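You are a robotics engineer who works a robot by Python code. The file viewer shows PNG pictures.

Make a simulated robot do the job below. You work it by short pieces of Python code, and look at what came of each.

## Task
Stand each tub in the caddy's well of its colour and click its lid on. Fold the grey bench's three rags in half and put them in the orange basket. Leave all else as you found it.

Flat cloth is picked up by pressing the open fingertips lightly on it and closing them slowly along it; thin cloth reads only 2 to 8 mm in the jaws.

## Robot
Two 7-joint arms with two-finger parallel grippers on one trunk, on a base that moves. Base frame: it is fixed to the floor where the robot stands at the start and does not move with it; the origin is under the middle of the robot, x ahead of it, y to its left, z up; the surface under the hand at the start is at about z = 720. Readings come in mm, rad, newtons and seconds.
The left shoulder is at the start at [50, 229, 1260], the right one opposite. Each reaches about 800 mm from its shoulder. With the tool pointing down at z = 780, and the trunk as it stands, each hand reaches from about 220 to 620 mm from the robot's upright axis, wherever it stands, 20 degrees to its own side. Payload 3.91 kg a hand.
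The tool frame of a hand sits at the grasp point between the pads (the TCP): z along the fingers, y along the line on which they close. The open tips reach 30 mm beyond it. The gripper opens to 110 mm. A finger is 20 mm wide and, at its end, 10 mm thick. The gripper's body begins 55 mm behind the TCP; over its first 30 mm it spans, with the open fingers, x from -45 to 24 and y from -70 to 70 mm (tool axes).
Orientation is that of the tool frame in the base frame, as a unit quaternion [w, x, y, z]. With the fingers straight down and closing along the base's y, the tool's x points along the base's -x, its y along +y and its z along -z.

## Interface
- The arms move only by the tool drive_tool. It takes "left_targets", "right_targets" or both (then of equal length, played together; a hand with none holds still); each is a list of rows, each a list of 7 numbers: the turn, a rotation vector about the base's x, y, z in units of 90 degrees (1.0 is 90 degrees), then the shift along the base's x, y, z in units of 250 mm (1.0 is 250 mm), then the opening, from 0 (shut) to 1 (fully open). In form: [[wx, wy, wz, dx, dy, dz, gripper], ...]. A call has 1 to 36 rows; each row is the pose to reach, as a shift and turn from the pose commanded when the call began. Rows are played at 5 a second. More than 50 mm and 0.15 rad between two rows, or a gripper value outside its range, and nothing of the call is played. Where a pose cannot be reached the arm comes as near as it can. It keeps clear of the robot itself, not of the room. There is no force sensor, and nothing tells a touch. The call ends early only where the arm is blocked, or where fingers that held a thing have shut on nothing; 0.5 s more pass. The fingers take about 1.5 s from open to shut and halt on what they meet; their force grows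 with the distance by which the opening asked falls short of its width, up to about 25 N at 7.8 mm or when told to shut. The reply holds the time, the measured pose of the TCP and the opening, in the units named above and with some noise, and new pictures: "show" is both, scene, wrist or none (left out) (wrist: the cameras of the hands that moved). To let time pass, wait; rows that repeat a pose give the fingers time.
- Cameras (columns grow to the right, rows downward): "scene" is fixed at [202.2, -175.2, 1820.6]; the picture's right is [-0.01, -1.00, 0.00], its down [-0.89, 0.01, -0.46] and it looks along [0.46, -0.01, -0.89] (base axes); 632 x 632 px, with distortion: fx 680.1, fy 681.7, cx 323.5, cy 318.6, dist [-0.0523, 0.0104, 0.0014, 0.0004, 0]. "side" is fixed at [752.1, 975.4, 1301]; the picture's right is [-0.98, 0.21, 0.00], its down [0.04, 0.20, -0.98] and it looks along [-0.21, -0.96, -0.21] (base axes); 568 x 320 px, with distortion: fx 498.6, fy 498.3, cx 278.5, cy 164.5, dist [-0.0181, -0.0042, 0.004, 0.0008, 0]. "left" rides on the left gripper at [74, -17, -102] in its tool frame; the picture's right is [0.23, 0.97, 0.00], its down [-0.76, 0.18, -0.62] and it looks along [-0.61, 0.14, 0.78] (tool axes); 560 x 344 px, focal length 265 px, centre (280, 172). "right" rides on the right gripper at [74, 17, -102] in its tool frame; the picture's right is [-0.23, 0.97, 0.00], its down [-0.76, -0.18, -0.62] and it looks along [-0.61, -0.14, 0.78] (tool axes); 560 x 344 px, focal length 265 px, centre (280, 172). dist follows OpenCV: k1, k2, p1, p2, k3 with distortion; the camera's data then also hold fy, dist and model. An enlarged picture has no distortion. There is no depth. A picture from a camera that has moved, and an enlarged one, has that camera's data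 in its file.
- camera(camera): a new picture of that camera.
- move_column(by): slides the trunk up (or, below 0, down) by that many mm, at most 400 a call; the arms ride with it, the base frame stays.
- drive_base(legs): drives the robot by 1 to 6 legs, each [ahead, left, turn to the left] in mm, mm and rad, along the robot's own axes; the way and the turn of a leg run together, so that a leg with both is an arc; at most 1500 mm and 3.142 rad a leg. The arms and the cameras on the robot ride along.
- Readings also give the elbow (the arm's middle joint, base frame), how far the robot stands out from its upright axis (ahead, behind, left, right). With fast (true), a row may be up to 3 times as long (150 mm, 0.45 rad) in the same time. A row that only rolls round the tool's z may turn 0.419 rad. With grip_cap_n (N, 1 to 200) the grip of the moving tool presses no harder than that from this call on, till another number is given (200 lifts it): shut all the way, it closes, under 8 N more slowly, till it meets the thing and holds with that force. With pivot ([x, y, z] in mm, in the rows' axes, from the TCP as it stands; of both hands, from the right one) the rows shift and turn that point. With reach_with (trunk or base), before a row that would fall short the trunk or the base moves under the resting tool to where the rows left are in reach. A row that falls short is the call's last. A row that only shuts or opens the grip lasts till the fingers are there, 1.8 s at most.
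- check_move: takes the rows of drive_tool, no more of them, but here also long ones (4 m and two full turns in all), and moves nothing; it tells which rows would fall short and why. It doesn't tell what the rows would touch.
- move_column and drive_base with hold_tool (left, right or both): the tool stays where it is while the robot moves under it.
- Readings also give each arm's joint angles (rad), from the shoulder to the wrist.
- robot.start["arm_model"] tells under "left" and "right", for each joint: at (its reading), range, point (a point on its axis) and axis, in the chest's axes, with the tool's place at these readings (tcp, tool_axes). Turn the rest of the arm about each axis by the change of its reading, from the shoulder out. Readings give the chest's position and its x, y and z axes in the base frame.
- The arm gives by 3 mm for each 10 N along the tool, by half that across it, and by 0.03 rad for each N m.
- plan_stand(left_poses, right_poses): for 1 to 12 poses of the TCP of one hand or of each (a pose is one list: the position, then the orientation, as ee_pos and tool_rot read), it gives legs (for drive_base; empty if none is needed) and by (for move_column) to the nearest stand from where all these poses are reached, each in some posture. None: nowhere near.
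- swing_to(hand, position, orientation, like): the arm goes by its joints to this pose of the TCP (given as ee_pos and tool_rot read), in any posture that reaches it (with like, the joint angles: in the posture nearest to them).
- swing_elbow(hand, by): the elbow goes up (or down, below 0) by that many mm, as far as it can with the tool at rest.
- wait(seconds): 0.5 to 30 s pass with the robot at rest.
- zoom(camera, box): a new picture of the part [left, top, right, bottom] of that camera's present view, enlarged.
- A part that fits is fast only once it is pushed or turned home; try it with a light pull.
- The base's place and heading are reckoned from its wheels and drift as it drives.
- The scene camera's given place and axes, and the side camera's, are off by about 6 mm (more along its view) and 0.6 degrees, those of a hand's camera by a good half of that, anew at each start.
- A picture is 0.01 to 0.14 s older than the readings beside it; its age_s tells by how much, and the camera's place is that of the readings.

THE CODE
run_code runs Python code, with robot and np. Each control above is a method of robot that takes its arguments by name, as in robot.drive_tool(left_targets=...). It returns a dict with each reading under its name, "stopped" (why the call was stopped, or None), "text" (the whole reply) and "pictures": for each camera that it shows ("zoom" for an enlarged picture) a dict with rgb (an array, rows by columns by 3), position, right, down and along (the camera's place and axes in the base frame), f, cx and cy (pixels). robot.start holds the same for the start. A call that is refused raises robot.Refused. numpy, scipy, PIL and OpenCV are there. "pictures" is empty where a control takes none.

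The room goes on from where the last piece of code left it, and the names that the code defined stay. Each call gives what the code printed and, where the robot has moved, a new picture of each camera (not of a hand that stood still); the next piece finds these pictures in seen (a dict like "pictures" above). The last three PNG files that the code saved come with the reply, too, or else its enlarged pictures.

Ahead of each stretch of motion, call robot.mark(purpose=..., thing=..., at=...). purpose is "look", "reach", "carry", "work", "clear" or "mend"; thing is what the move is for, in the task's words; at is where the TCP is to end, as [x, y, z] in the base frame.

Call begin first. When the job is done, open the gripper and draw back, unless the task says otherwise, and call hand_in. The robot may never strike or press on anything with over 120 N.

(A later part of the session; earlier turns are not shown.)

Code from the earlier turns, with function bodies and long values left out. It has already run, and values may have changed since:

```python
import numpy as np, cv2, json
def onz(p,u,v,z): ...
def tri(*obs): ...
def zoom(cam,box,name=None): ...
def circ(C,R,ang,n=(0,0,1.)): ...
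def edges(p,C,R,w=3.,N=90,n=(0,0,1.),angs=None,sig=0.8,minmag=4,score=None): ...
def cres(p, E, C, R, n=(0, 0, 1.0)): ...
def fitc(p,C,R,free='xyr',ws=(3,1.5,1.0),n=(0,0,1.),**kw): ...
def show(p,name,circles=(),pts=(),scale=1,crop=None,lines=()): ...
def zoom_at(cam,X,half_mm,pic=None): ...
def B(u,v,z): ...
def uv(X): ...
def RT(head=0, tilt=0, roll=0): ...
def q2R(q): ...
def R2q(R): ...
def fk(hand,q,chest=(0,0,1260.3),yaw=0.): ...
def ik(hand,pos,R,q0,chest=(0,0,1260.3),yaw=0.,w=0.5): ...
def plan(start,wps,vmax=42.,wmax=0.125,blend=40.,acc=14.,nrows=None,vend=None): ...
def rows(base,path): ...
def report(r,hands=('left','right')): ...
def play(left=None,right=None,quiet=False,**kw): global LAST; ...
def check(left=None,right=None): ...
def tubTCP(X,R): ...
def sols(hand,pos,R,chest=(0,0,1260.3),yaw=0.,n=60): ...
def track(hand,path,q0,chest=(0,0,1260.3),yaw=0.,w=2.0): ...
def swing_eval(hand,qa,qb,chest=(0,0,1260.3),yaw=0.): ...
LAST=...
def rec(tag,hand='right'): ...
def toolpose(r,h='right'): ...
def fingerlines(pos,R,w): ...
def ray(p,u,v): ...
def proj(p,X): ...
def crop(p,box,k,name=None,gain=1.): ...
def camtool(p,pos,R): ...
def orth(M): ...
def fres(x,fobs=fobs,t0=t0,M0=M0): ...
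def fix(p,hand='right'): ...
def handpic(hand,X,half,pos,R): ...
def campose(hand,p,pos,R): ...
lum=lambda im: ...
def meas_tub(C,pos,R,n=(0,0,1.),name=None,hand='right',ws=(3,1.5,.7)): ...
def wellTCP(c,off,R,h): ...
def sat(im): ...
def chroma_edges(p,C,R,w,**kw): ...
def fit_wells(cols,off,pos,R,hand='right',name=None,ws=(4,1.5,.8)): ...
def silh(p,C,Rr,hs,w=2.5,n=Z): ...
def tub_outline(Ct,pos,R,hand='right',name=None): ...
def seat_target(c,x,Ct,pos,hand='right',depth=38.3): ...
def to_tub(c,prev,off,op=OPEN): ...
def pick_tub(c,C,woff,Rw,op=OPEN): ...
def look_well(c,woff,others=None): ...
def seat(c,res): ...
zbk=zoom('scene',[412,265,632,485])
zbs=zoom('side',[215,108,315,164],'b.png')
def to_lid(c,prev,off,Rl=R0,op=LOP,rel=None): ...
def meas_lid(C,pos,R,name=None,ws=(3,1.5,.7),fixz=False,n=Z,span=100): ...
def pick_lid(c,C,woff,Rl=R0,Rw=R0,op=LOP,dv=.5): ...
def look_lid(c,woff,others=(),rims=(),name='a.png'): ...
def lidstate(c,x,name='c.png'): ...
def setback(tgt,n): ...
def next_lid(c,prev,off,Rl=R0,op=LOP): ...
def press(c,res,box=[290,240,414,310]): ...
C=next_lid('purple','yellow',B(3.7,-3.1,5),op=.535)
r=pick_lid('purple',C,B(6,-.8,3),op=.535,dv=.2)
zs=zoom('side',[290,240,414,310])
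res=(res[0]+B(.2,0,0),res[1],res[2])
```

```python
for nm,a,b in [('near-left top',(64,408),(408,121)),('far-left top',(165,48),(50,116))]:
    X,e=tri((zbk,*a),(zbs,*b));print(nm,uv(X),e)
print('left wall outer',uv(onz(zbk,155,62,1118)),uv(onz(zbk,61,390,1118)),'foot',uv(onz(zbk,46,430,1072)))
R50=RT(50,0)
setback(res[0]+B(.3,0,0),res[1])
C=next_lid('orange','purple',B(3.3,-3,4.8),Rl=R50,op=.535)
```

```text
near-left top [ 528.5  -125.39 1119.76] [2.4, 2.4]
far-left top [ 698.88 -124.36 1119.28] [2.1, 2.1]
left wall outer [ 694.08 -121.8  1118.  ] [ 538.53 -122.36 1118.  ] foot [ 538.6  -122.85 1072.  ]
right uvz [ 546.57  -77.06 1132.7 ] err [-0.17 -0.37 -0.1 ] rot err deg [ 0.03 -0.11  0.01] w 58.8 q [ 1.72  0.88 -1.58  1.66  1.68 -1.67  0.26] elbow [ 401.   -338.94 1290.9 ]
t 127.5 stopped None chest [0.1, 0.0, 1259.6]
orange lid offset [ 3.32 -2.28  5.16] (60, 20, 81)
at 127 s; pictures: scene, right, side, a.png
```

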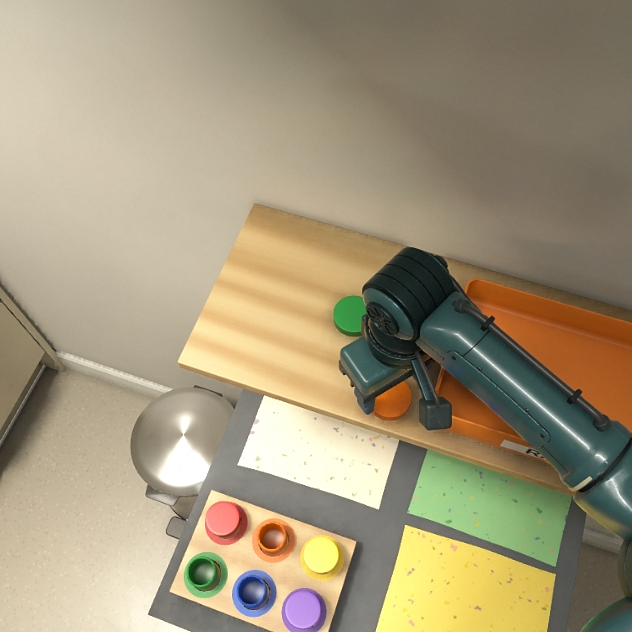

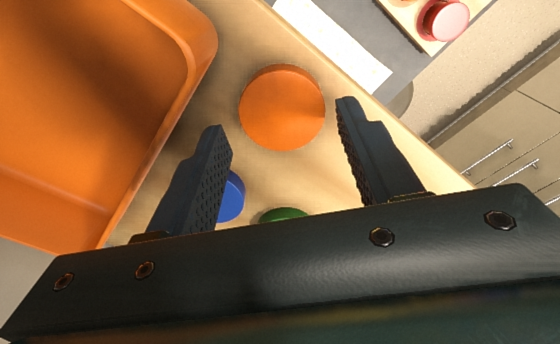

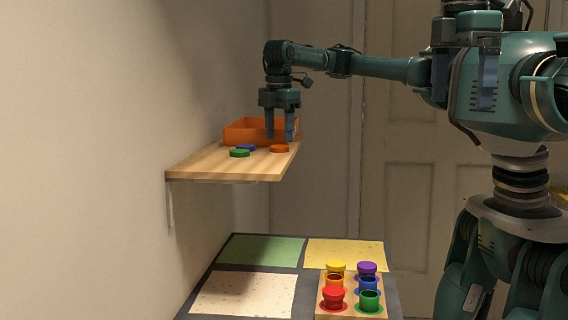

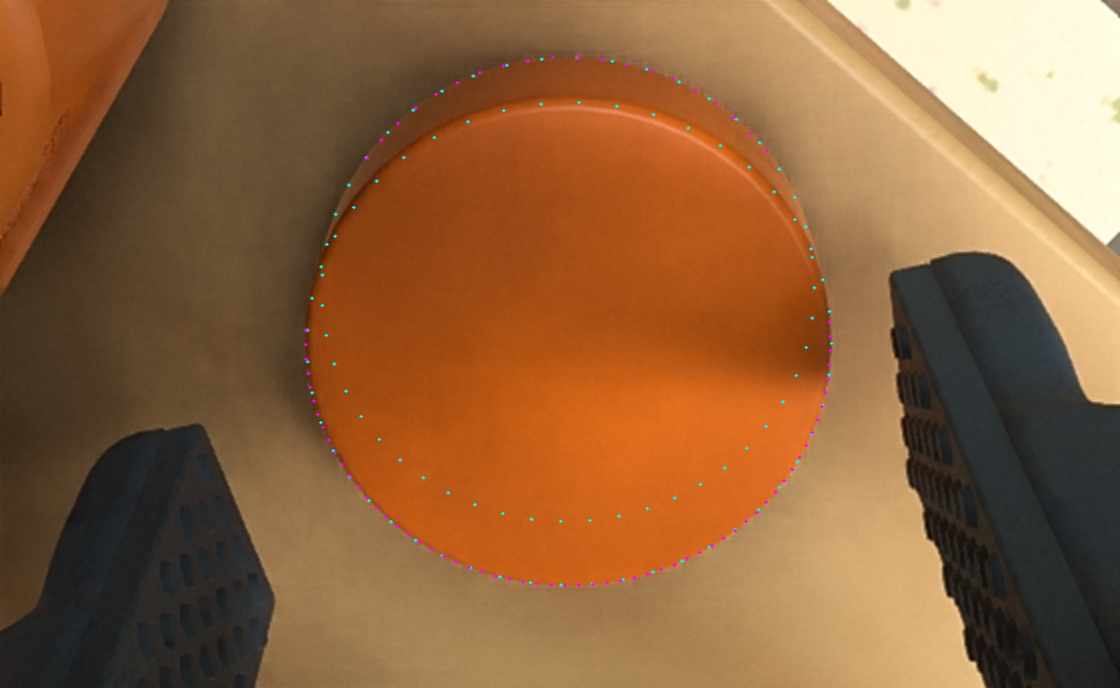

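```python
r=pick_lid('orange',C,B(5.8,-1,3.7),Rl=R50,op=.535,dv=.1)
if r: res=look_lid('orange',B(5.8,-1,3.7),[],[])
zs=zoom('side',[290,245,414,315]);show(zs,'c.png',scale=2)
```

```text
width 49.8 None
right uvz [398.58  34.9  832.7 ] err [-0.33  0.04 -0.3 ] rot err deg [-0.15 -0.21 -0.05] w 49.8 q [ 1.19  0.51 -1.88  1.71  1.14 -1.16  1.7 ] elbow [ 414.15 -236.05 1152.1 ]
t 133.7 stopped None chest [0.1, 0.1, 1260.5]
lid in tool [ 0.22 -0.03 18.04] (60, 19, 77)
well [ 5.69 -0.6   3.92] [ 0.07 -1.08  0.  ] {'orange': (60, 58)}
shift to 2 mm above rim [ -0.3    0.24 -25.24]
at 134 s; pictures: scene, right, side, b.png, a.png, c.png
```

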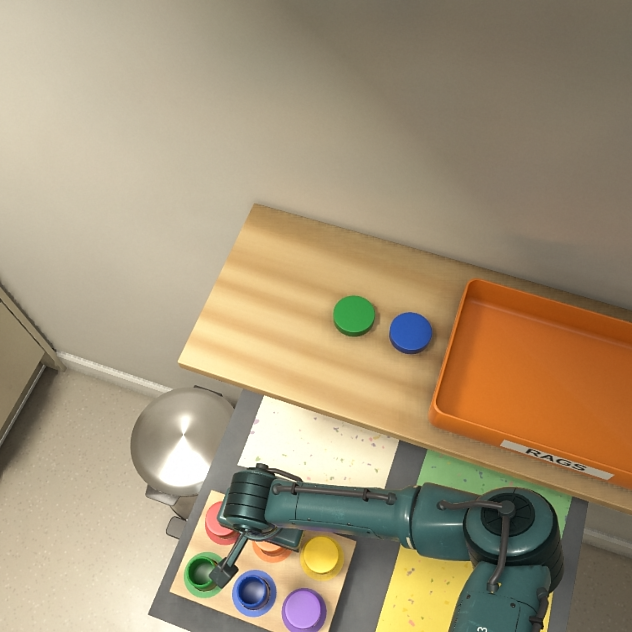

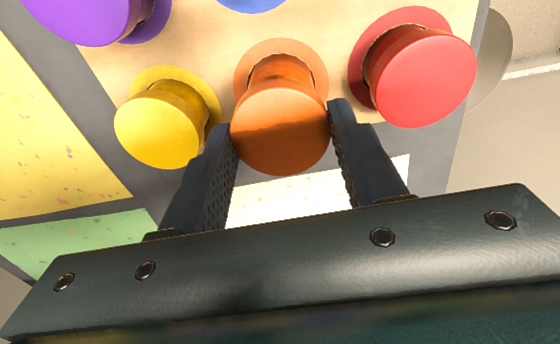

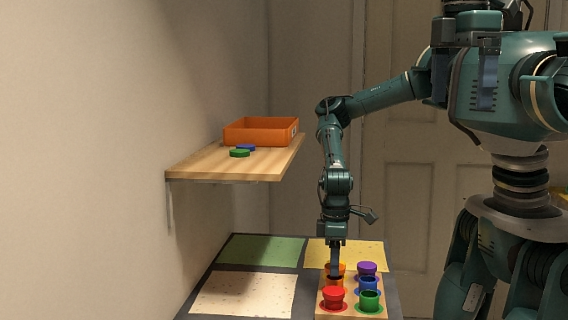

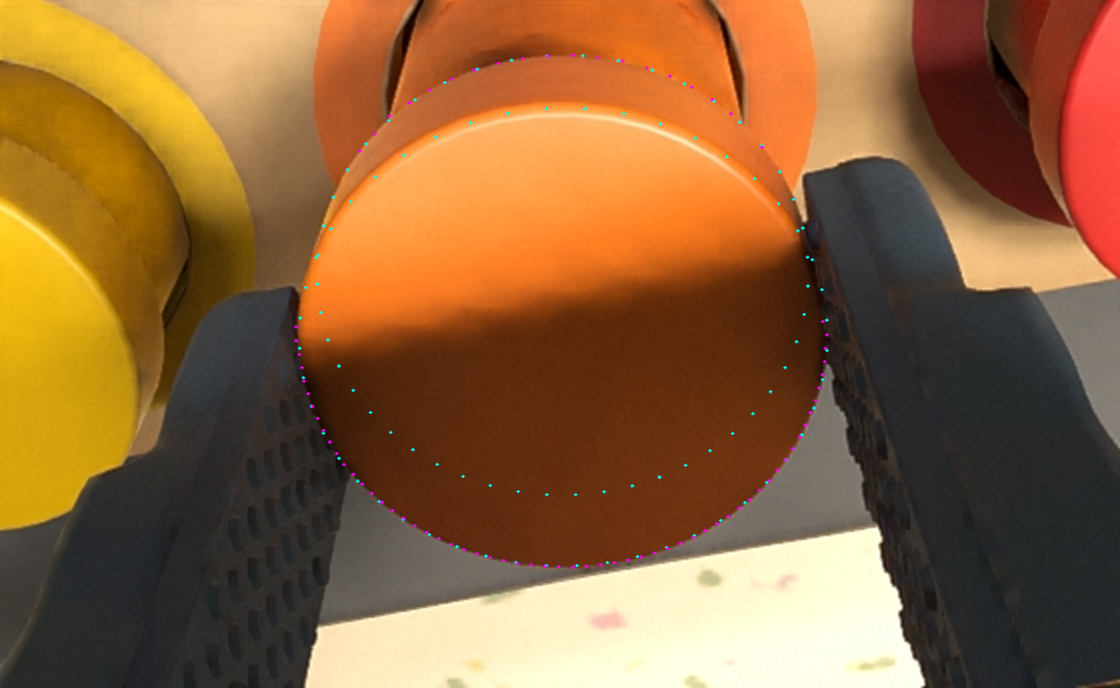

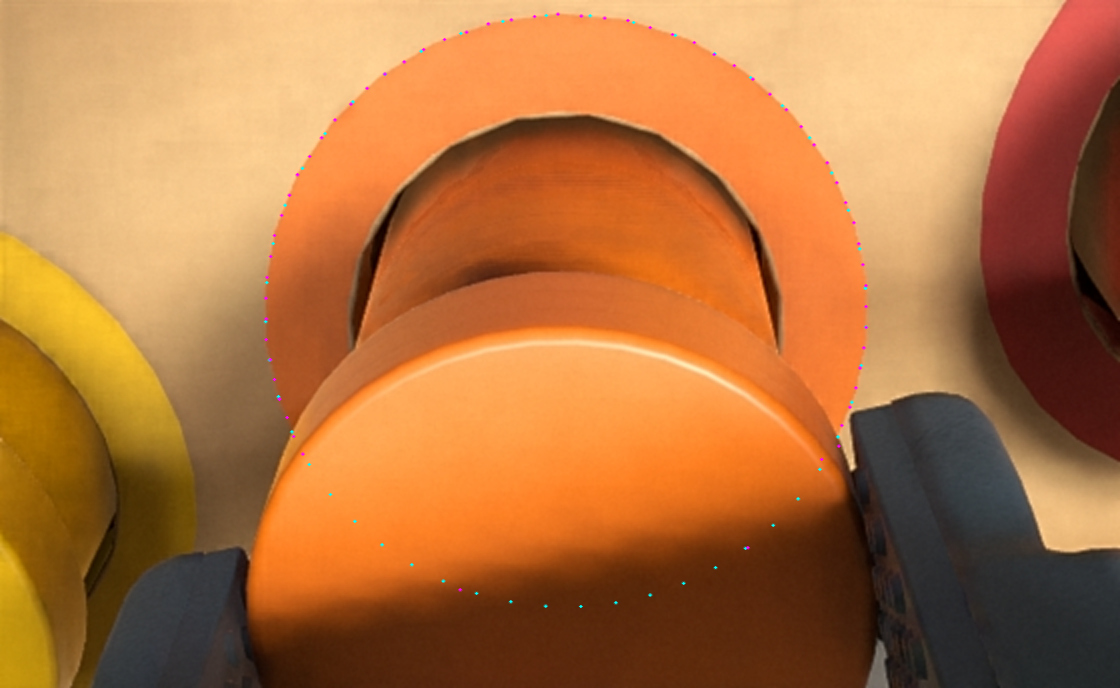

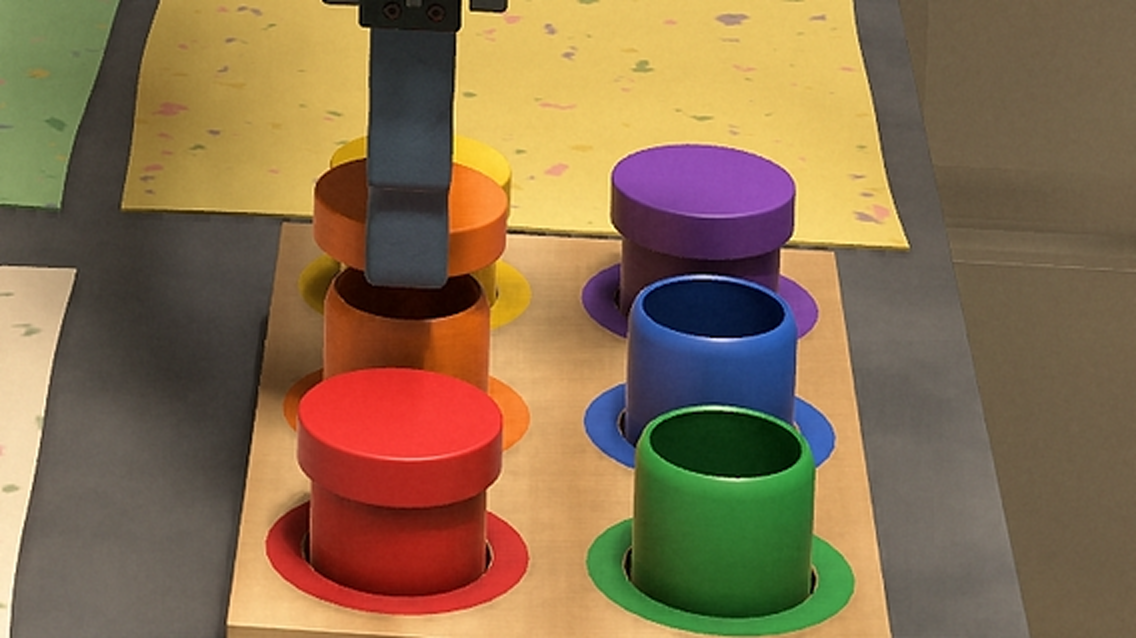

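```python
res=look_lid('orange',B(5.8,-1,3.7),['red','yellow'],[])
if np.linalg.norm((res[0]-toolpose(LAST)[0])[:2])<2.5: print(press('orange',res,[290,245,414,315]))
```

```text
lid in tool [ 0.23 -0.02 18.03] (60, 19, 77)
well [ 5.6  -0.61  3.84] [ 0.69 -0.35 -1.2 ] {'orange': (61, 59), 'red': (59, 57), 'yellow': (49, 48)}
shift to 2 mm above rim [  0.21  -0.   -25.34]
right uvz [398.88  35.54 807.8 ] err [0.25 0.49 7.94] rot err deg [-0.27 -0.19 -0.05] w 49.8 q [ 1.16  0.48 -1.91  1.64  1.12 -1.11  1.69] elbow [ 410.27 -227.78 1139.9 ]
t 135.3 stopped None chest [-1.2, 0.1, 1260.5]
pressed: lid in tool [ 0.19 -0.07 18.09] (60, 19, 76) {'orange': (58, 51)} lid top over well [-0.3  0.3 38.6]
True
at 136 s; pictures: scene, right, side, b.png, a.png, c.png
```

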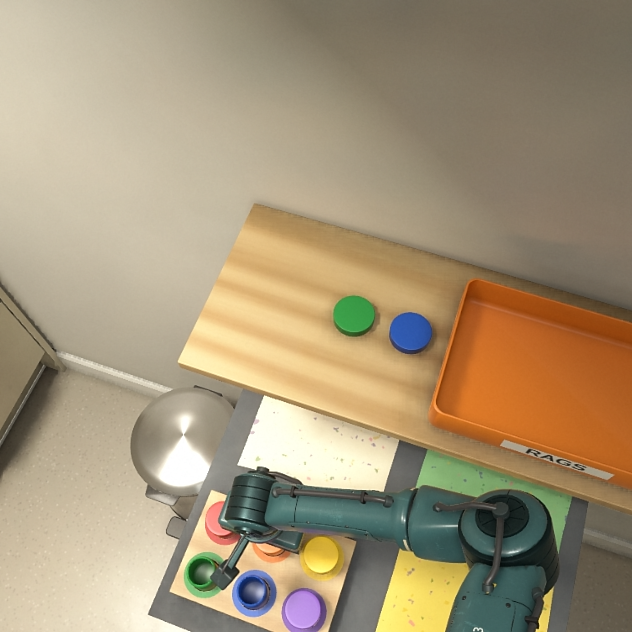

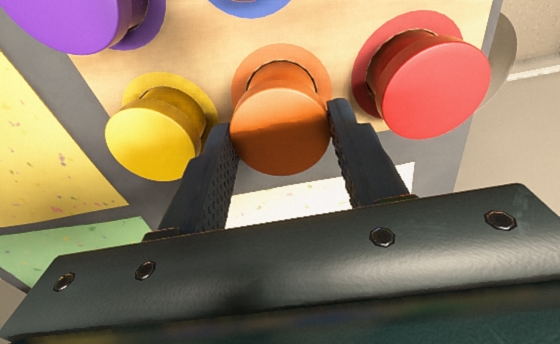

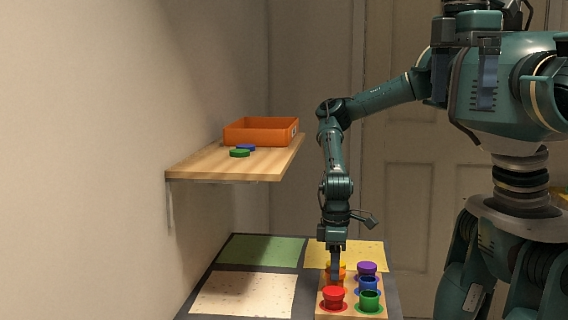

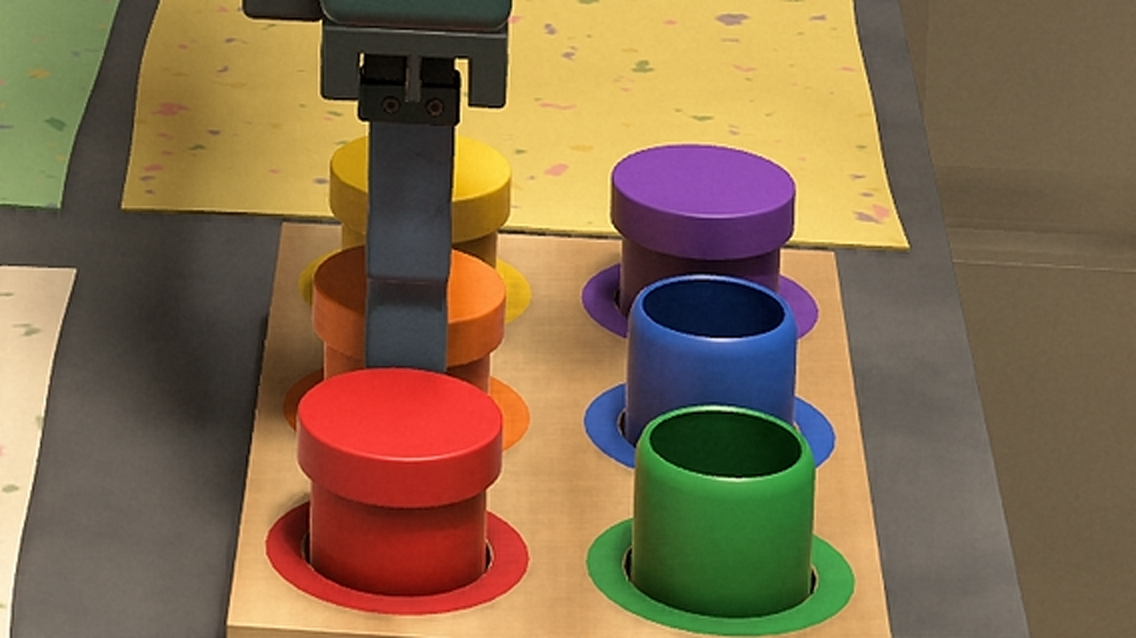

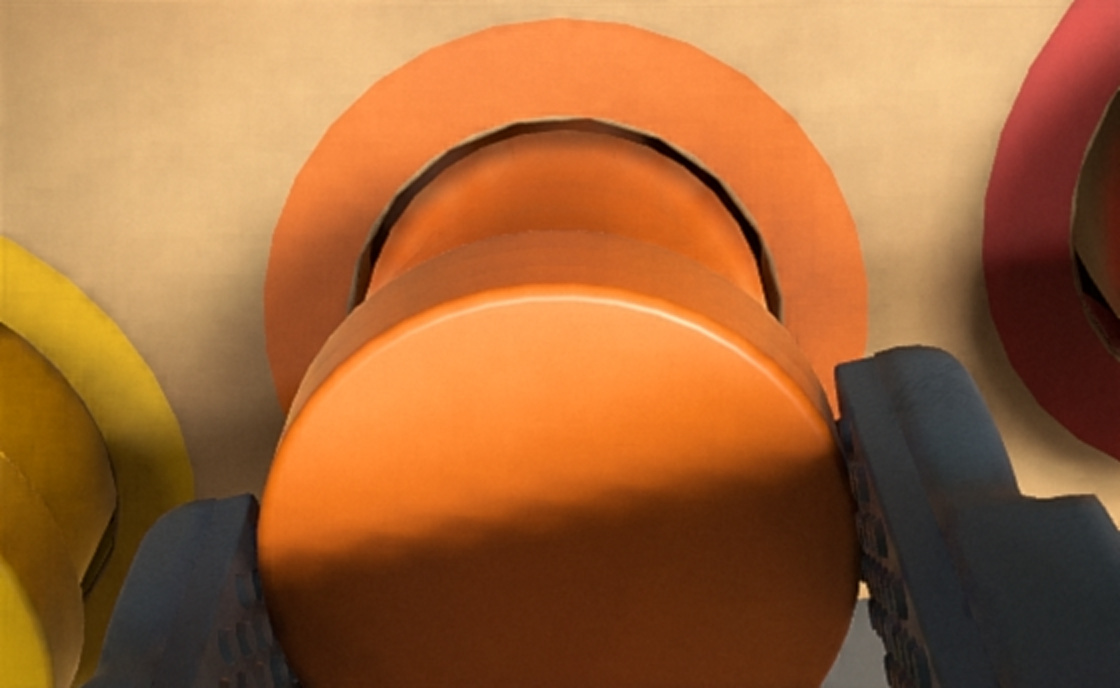

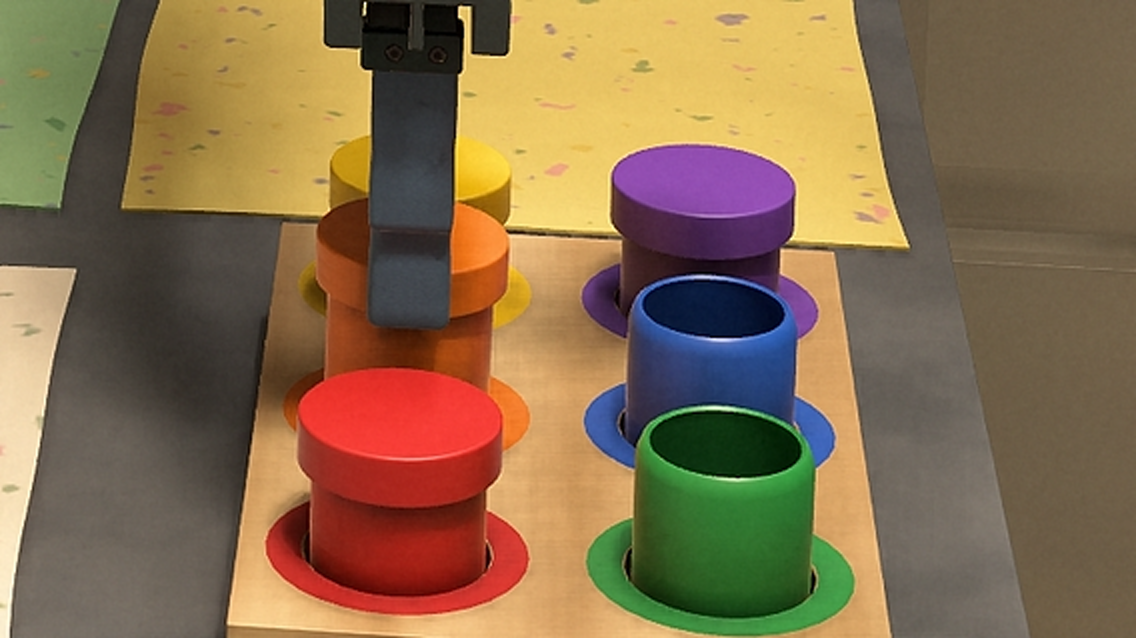

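```python
setback(res[0]+B(.2,0,0.3),res[1])
C=next_lid('blue','orange',B(3,-2.6,5.3),Rl=R50,op=.535)
```

```text
right uvz [ 634.98  -76.55 1133.2 ] err [-0.36 -0.17 -0.1 ] rot err deg [-0.22 -0.06 -0.1 ] w 58.8 q [ 1.76  0.7  -1.7   1.19  1.71 -1.62 -0.03] elbow [ 420.07 -286.28 1305.  ]
t 142.8 stopped None chest [-0.2, 0.1, 1260.4]
blue lid offset [ 2.97 -2.38  4.98] (60, 17, 78)
at 143 s; pictures: scene, right, side, a.png
```

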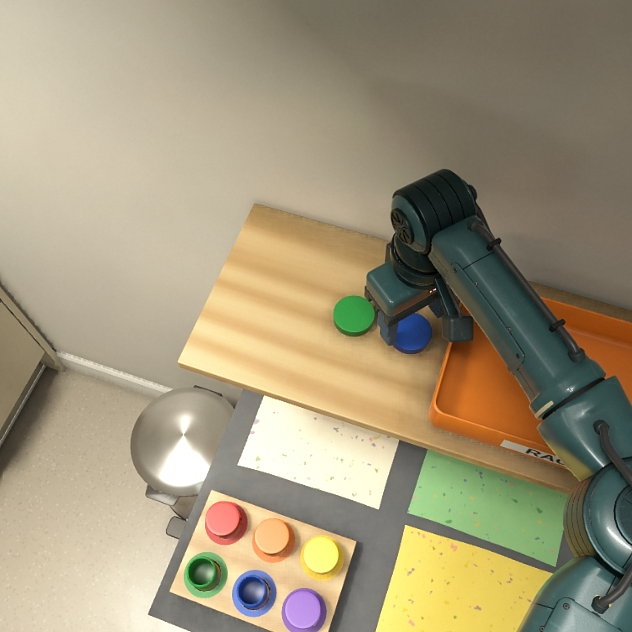

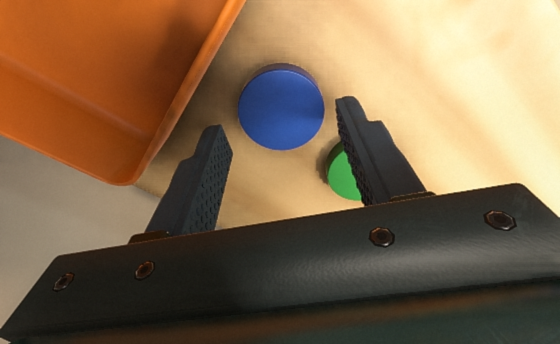

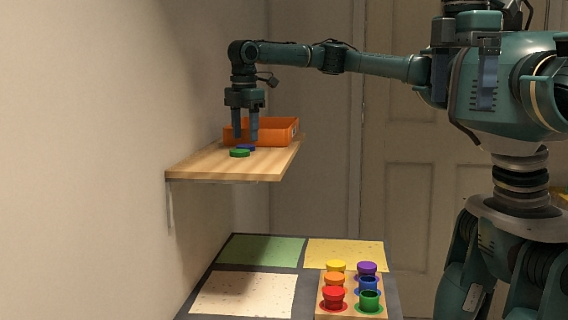

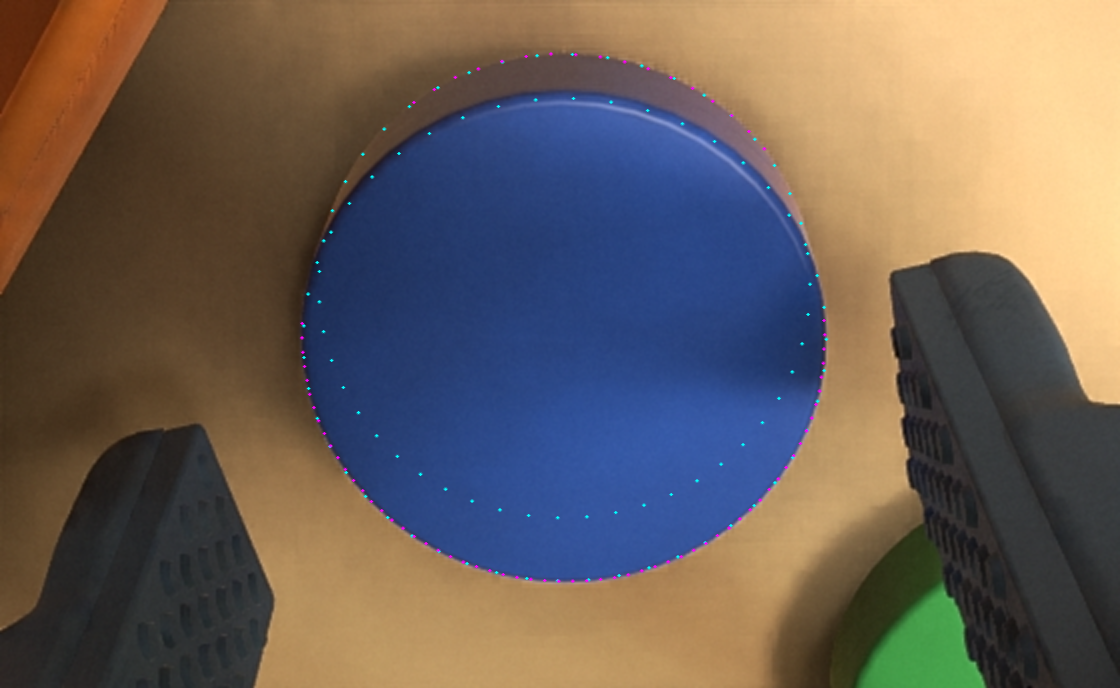

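```python
r=pick_lid('blue',C,B(5.9,-1.1,2.9),Rl=R50,op=.535,dv=.1)
if r: res=look_lid('blue',B(5.9,-1.1,2.9),['green','purple'],['green'])
zs=zoom('side',[290,245,414,315]);show(zs,'c.png',scale=2)
```

```text
width 49.5 None
right uvz [318.25  35.32 831.8 ] err [-0.28  0.12 -0.4 ] rot err deg [-0.09  0.13 -0.05] w 49.5 q [ 1.25  0.43 -2.05  1.91  1.04 -1.12  2.02] elbow [ 419.32 -211.79 1160.9 ]
t 149.2 stopped None chest [-0.2, 0.0, 1260.8]
lid in tool [ 0.09  0.04 17.96] (60, 20, 63)
well [ 5.54 -0.4   3.12] [ 0.57  0.14 -1.19] {'blue': (61, 57), 'green': (85, 73), 'purple': (53, 50)}
 rim green [ 0.02  0.25 -1.25] (89, 89)
shift to 2 mm above rim [  0.3    0.36 -25.21]
at 149 s; pictures: scene, right, side, b.png, a.png, c.png
```

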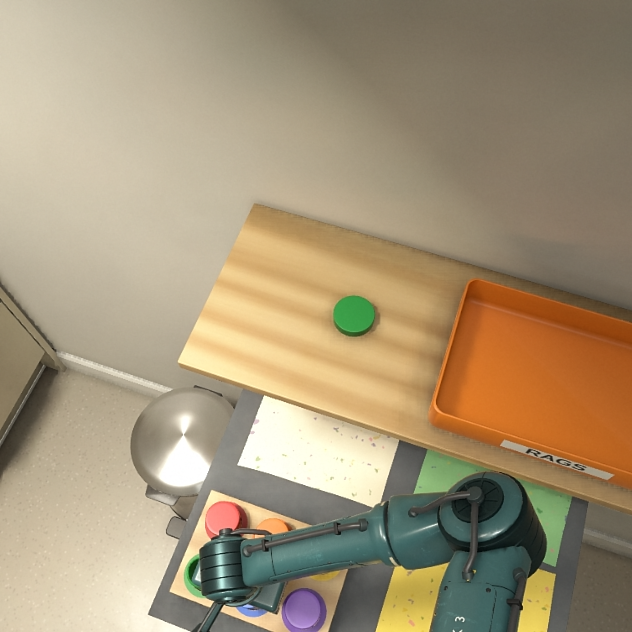

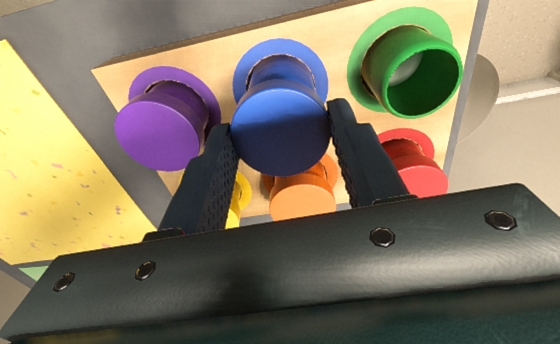

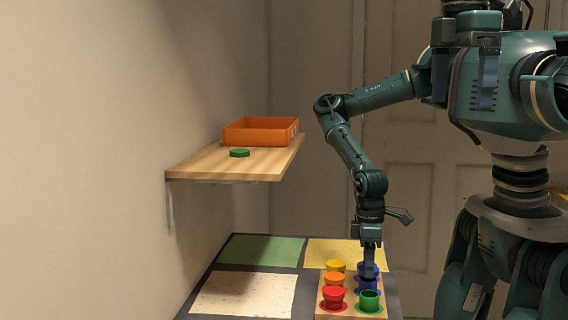

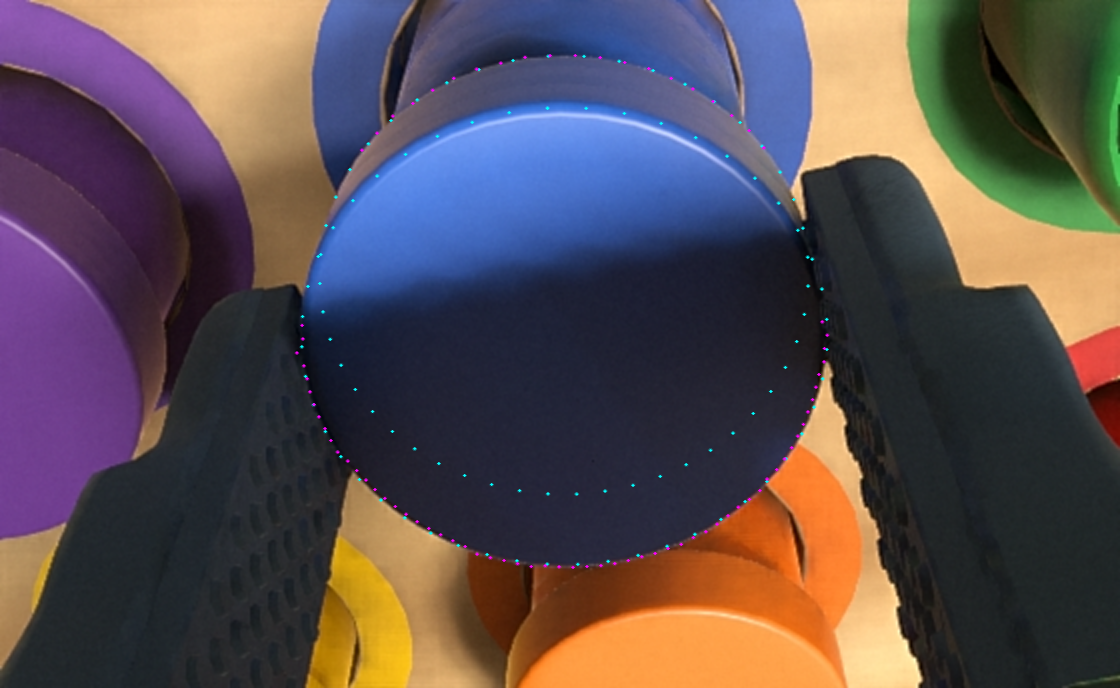

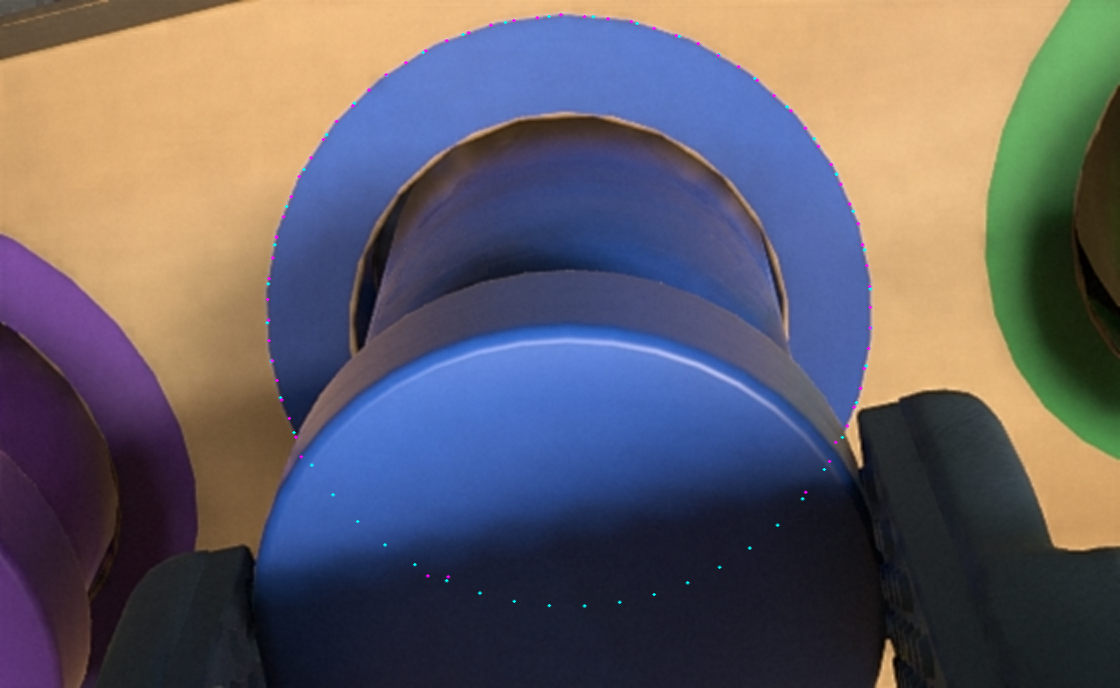

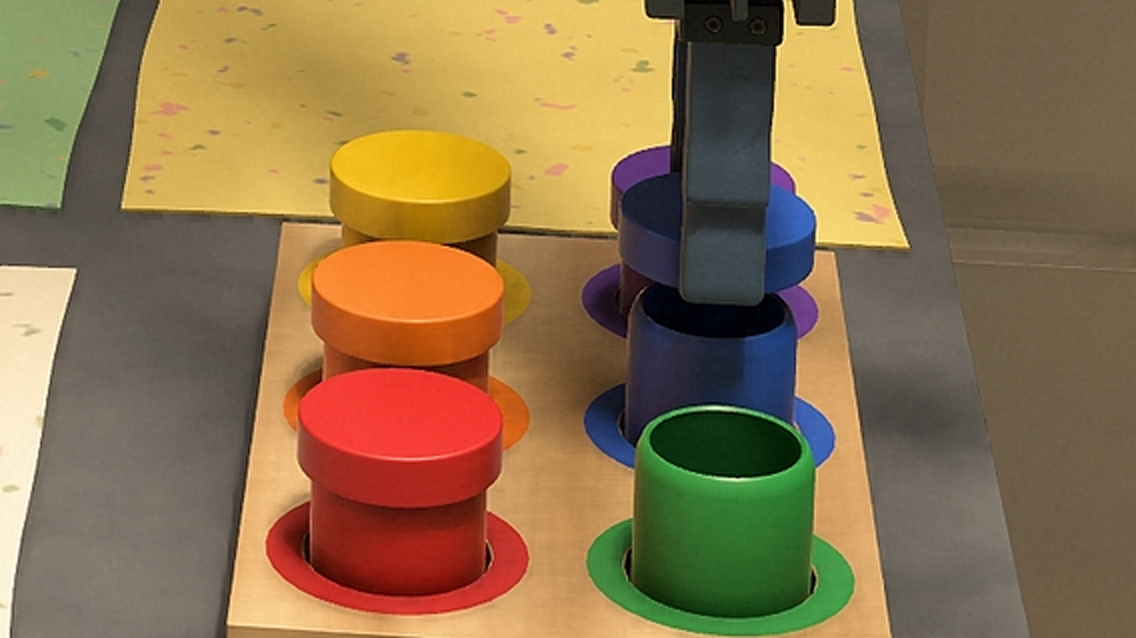

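```python
res=(res[0]+B(.2,-.2,0),res[1],res[2])
print(press('blue',res,[290,245,414,315]))
```

```text
right uvz [318.06  36.1  807.  ] err [-0.41  0.74  7.91] rot err deg [-0.32  0.17  0.06] w 49.5 q [ 1.19  0.41 -2.06  1.83  1.01 -1.09  2.  ] elbow [ 413.16 -206.6  1145.2 ]
t 150.7 stopped None chest [-1.2, 0.0, 1261.5]
pressed: lid in tool [-0.04 -0.1  18.5 ] (60, 19, 74) {'blue': (53, 53)} lid top over well [-0.28  1.07 37.45]
True
at 152 s; pictures: scene, right, side, b.png, a.png, c.png
```

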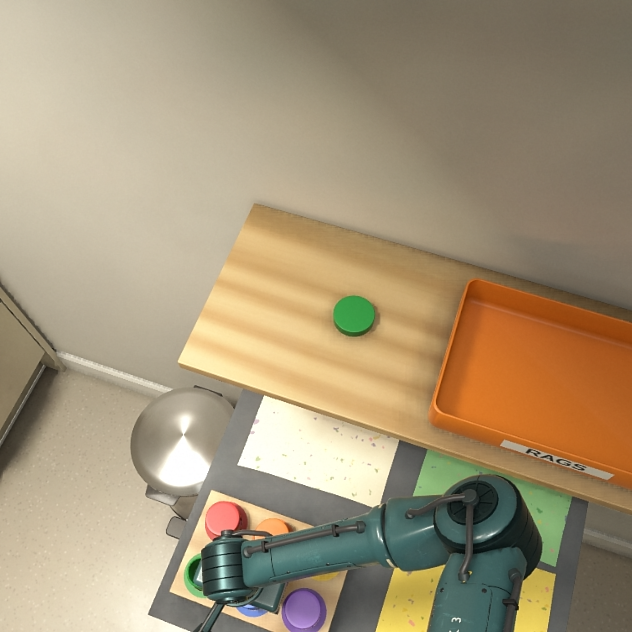

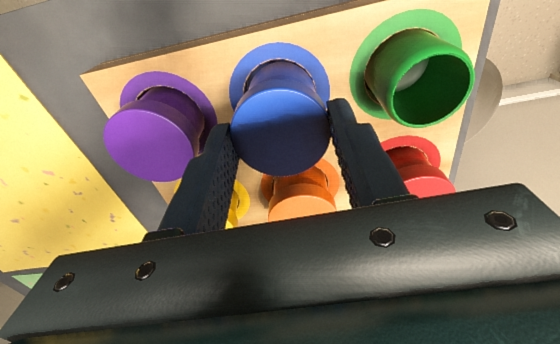

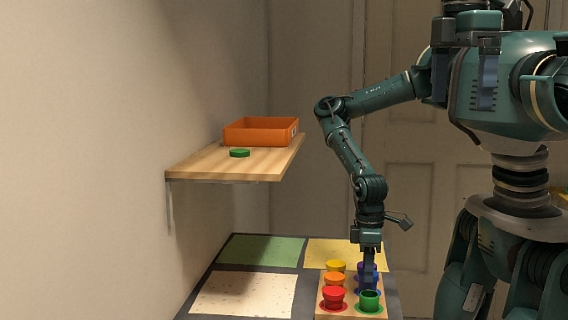

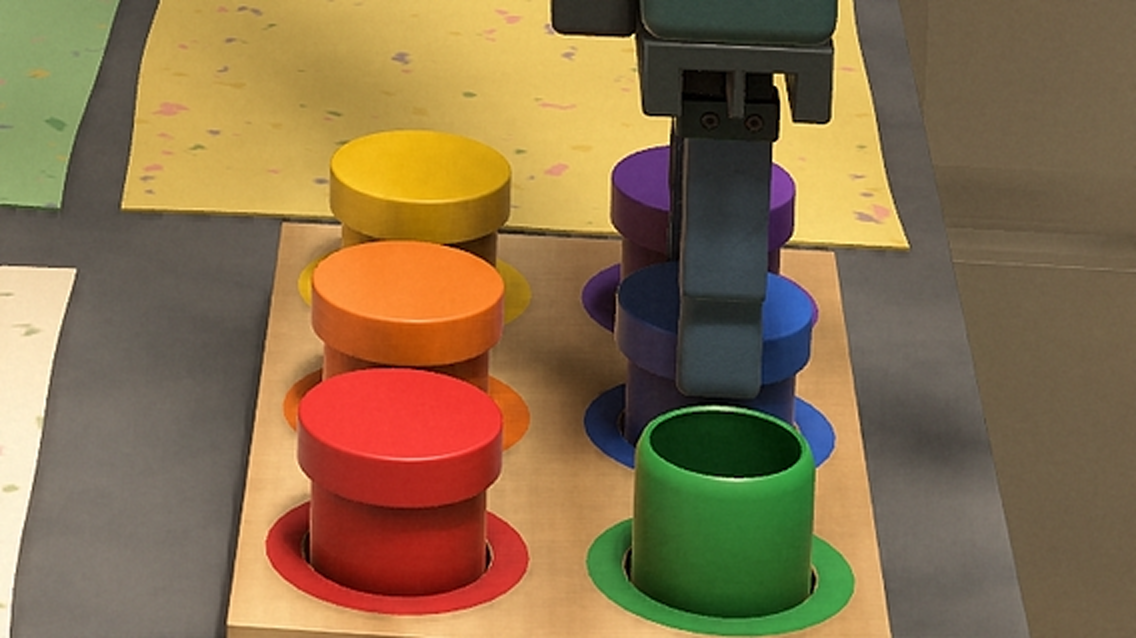

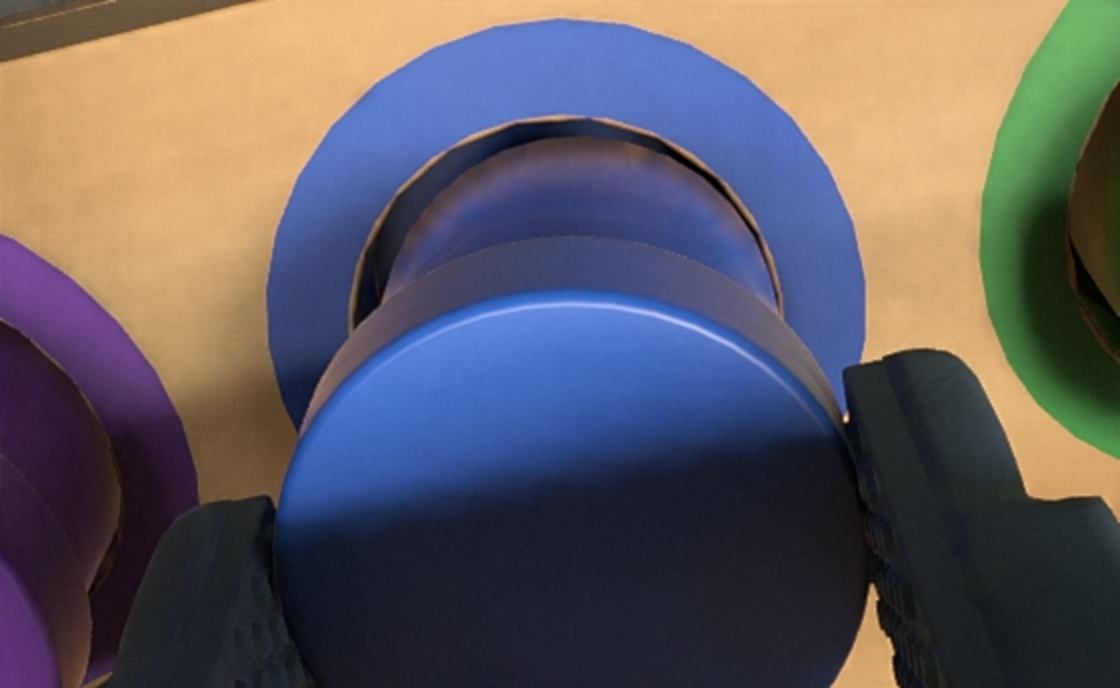

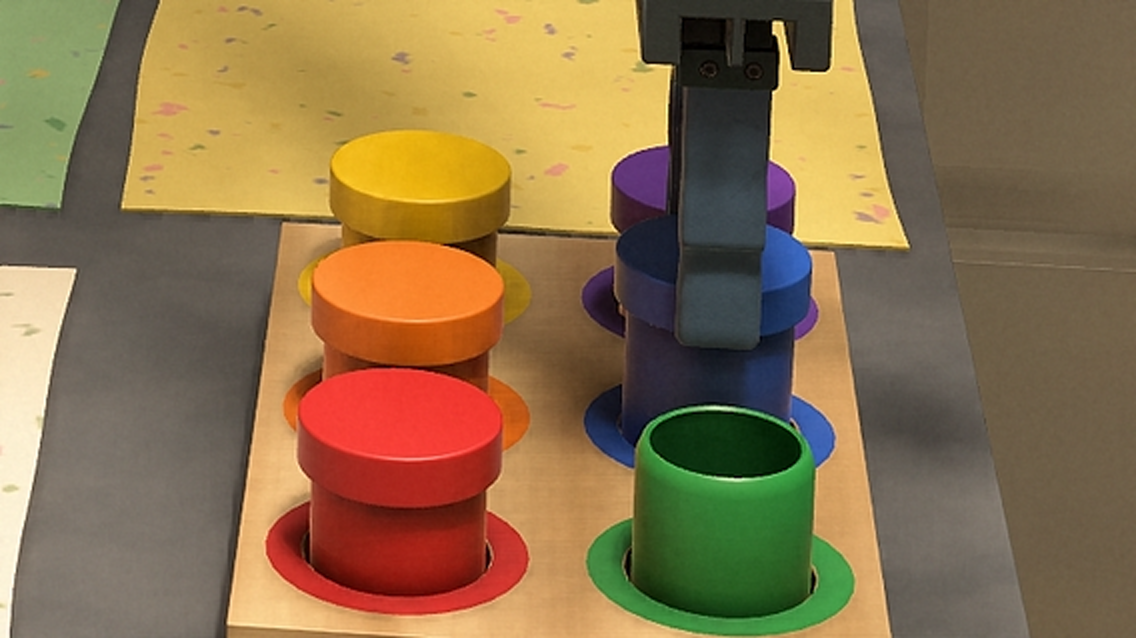

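```python
setback(res[0]+B(-.2,-.7,0.2),res[1])
C=next_lid('green','blue',B(3,-3.3,4.8),op=.535)
```

```text
right uvz [ 634.77   -4.96 1133.1 ] err [-0.28 -0.33  0.3 ] rot err deg [0.13 0.09 0.06] w 58.5 q [ 1.75  0.5  -1.71  1.05  1.74 -1.61  0.89] elbow [ 430.99 -225.63 1308.2 ]
t 157.6 stopped None chest [-0.0, 0.0, 1260.1]
green lid offset [ 3.59 -2.93  4.96] (60, 20, 81)
at 158 s; pictures: scene, right, side, a.png
```

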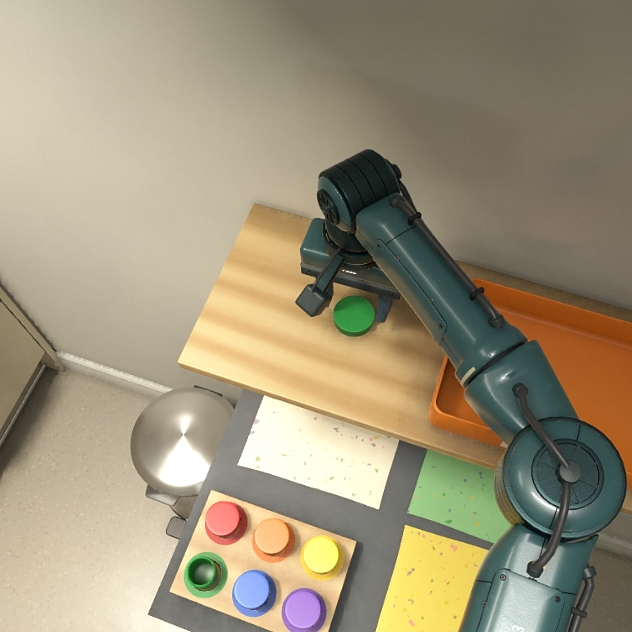

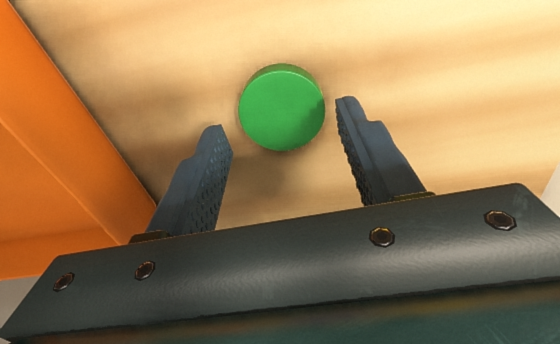

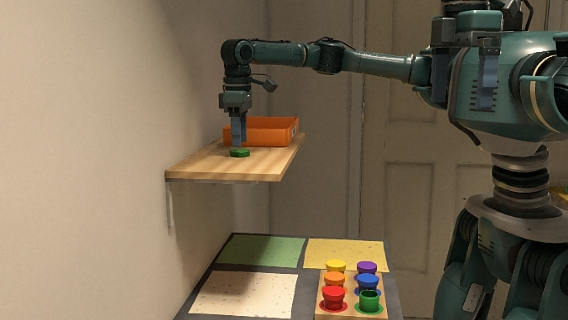

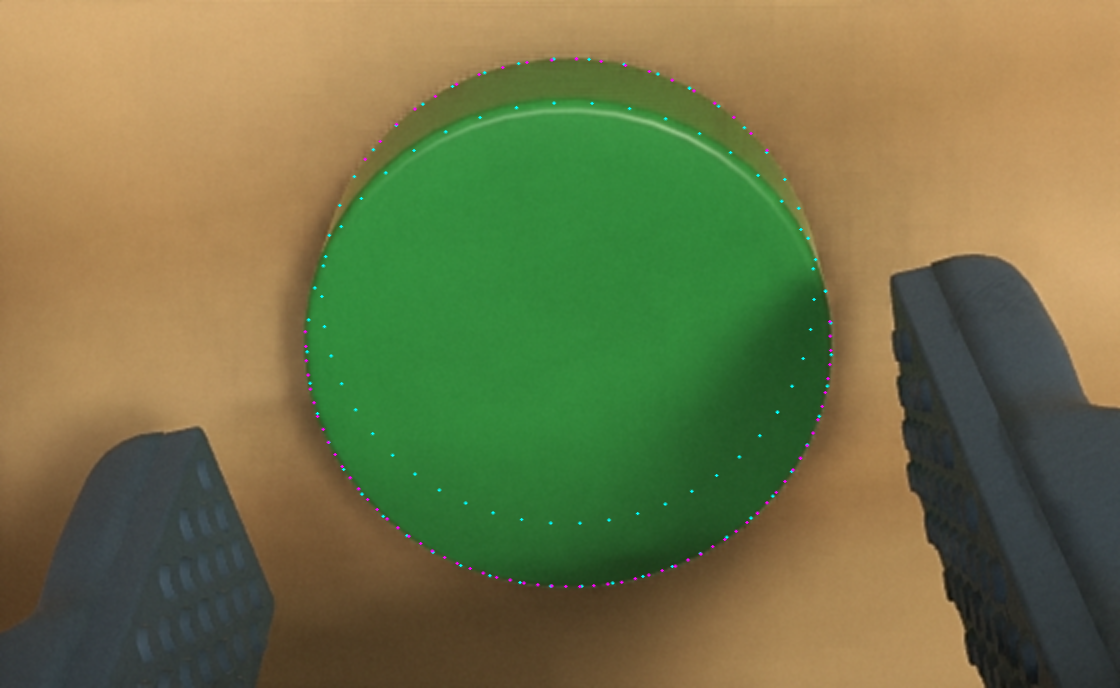

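```python
RAGPIC={'side_w':zoom('side',[180,255,310,320]),'side_g':zoom('side',[205,222,315,284]),'side_y':zoom('side',[292,225,402,287])}
r=pick_lid('green',C,B(5.6,-1,3.2),op=.535,dv=.1)
if r: res=look_lid('green',B(5.6,-1,3.2),['blue','purple'],[])
zs=zoom('side',[290,250,414,320]);show(zs,'c.png',scale=2)
```

```text
width 49.8 None
right uvz [317.63 114.11 832.5 ] err [-0.04  0.21 -0.  ] rot err deg [ 0.    0.   -0.05] w 49.8 q [ 1.3   0.17 -2.07  1.68  1.2  -1.09  2.02] elbow [ 414.71 -129.36 1169.  ]
t 163.8 stopped None chest [-0.0, 0.0, 1260.3]
lid in tool [ 0.23  0.09 18.2 ] (60, 20, 75)
well [ 5.49 -0.57  3.35] [ 0.66  0.02 -1.19] {'green': (60, 58), 'blue': (52, 49), 'purple': (50, 48)}
shift to 2 mm above rim [  0.41  -0.24 -25.45]
at 164 s; pictures: scene, right, side, b.png, a.png, c.png
```

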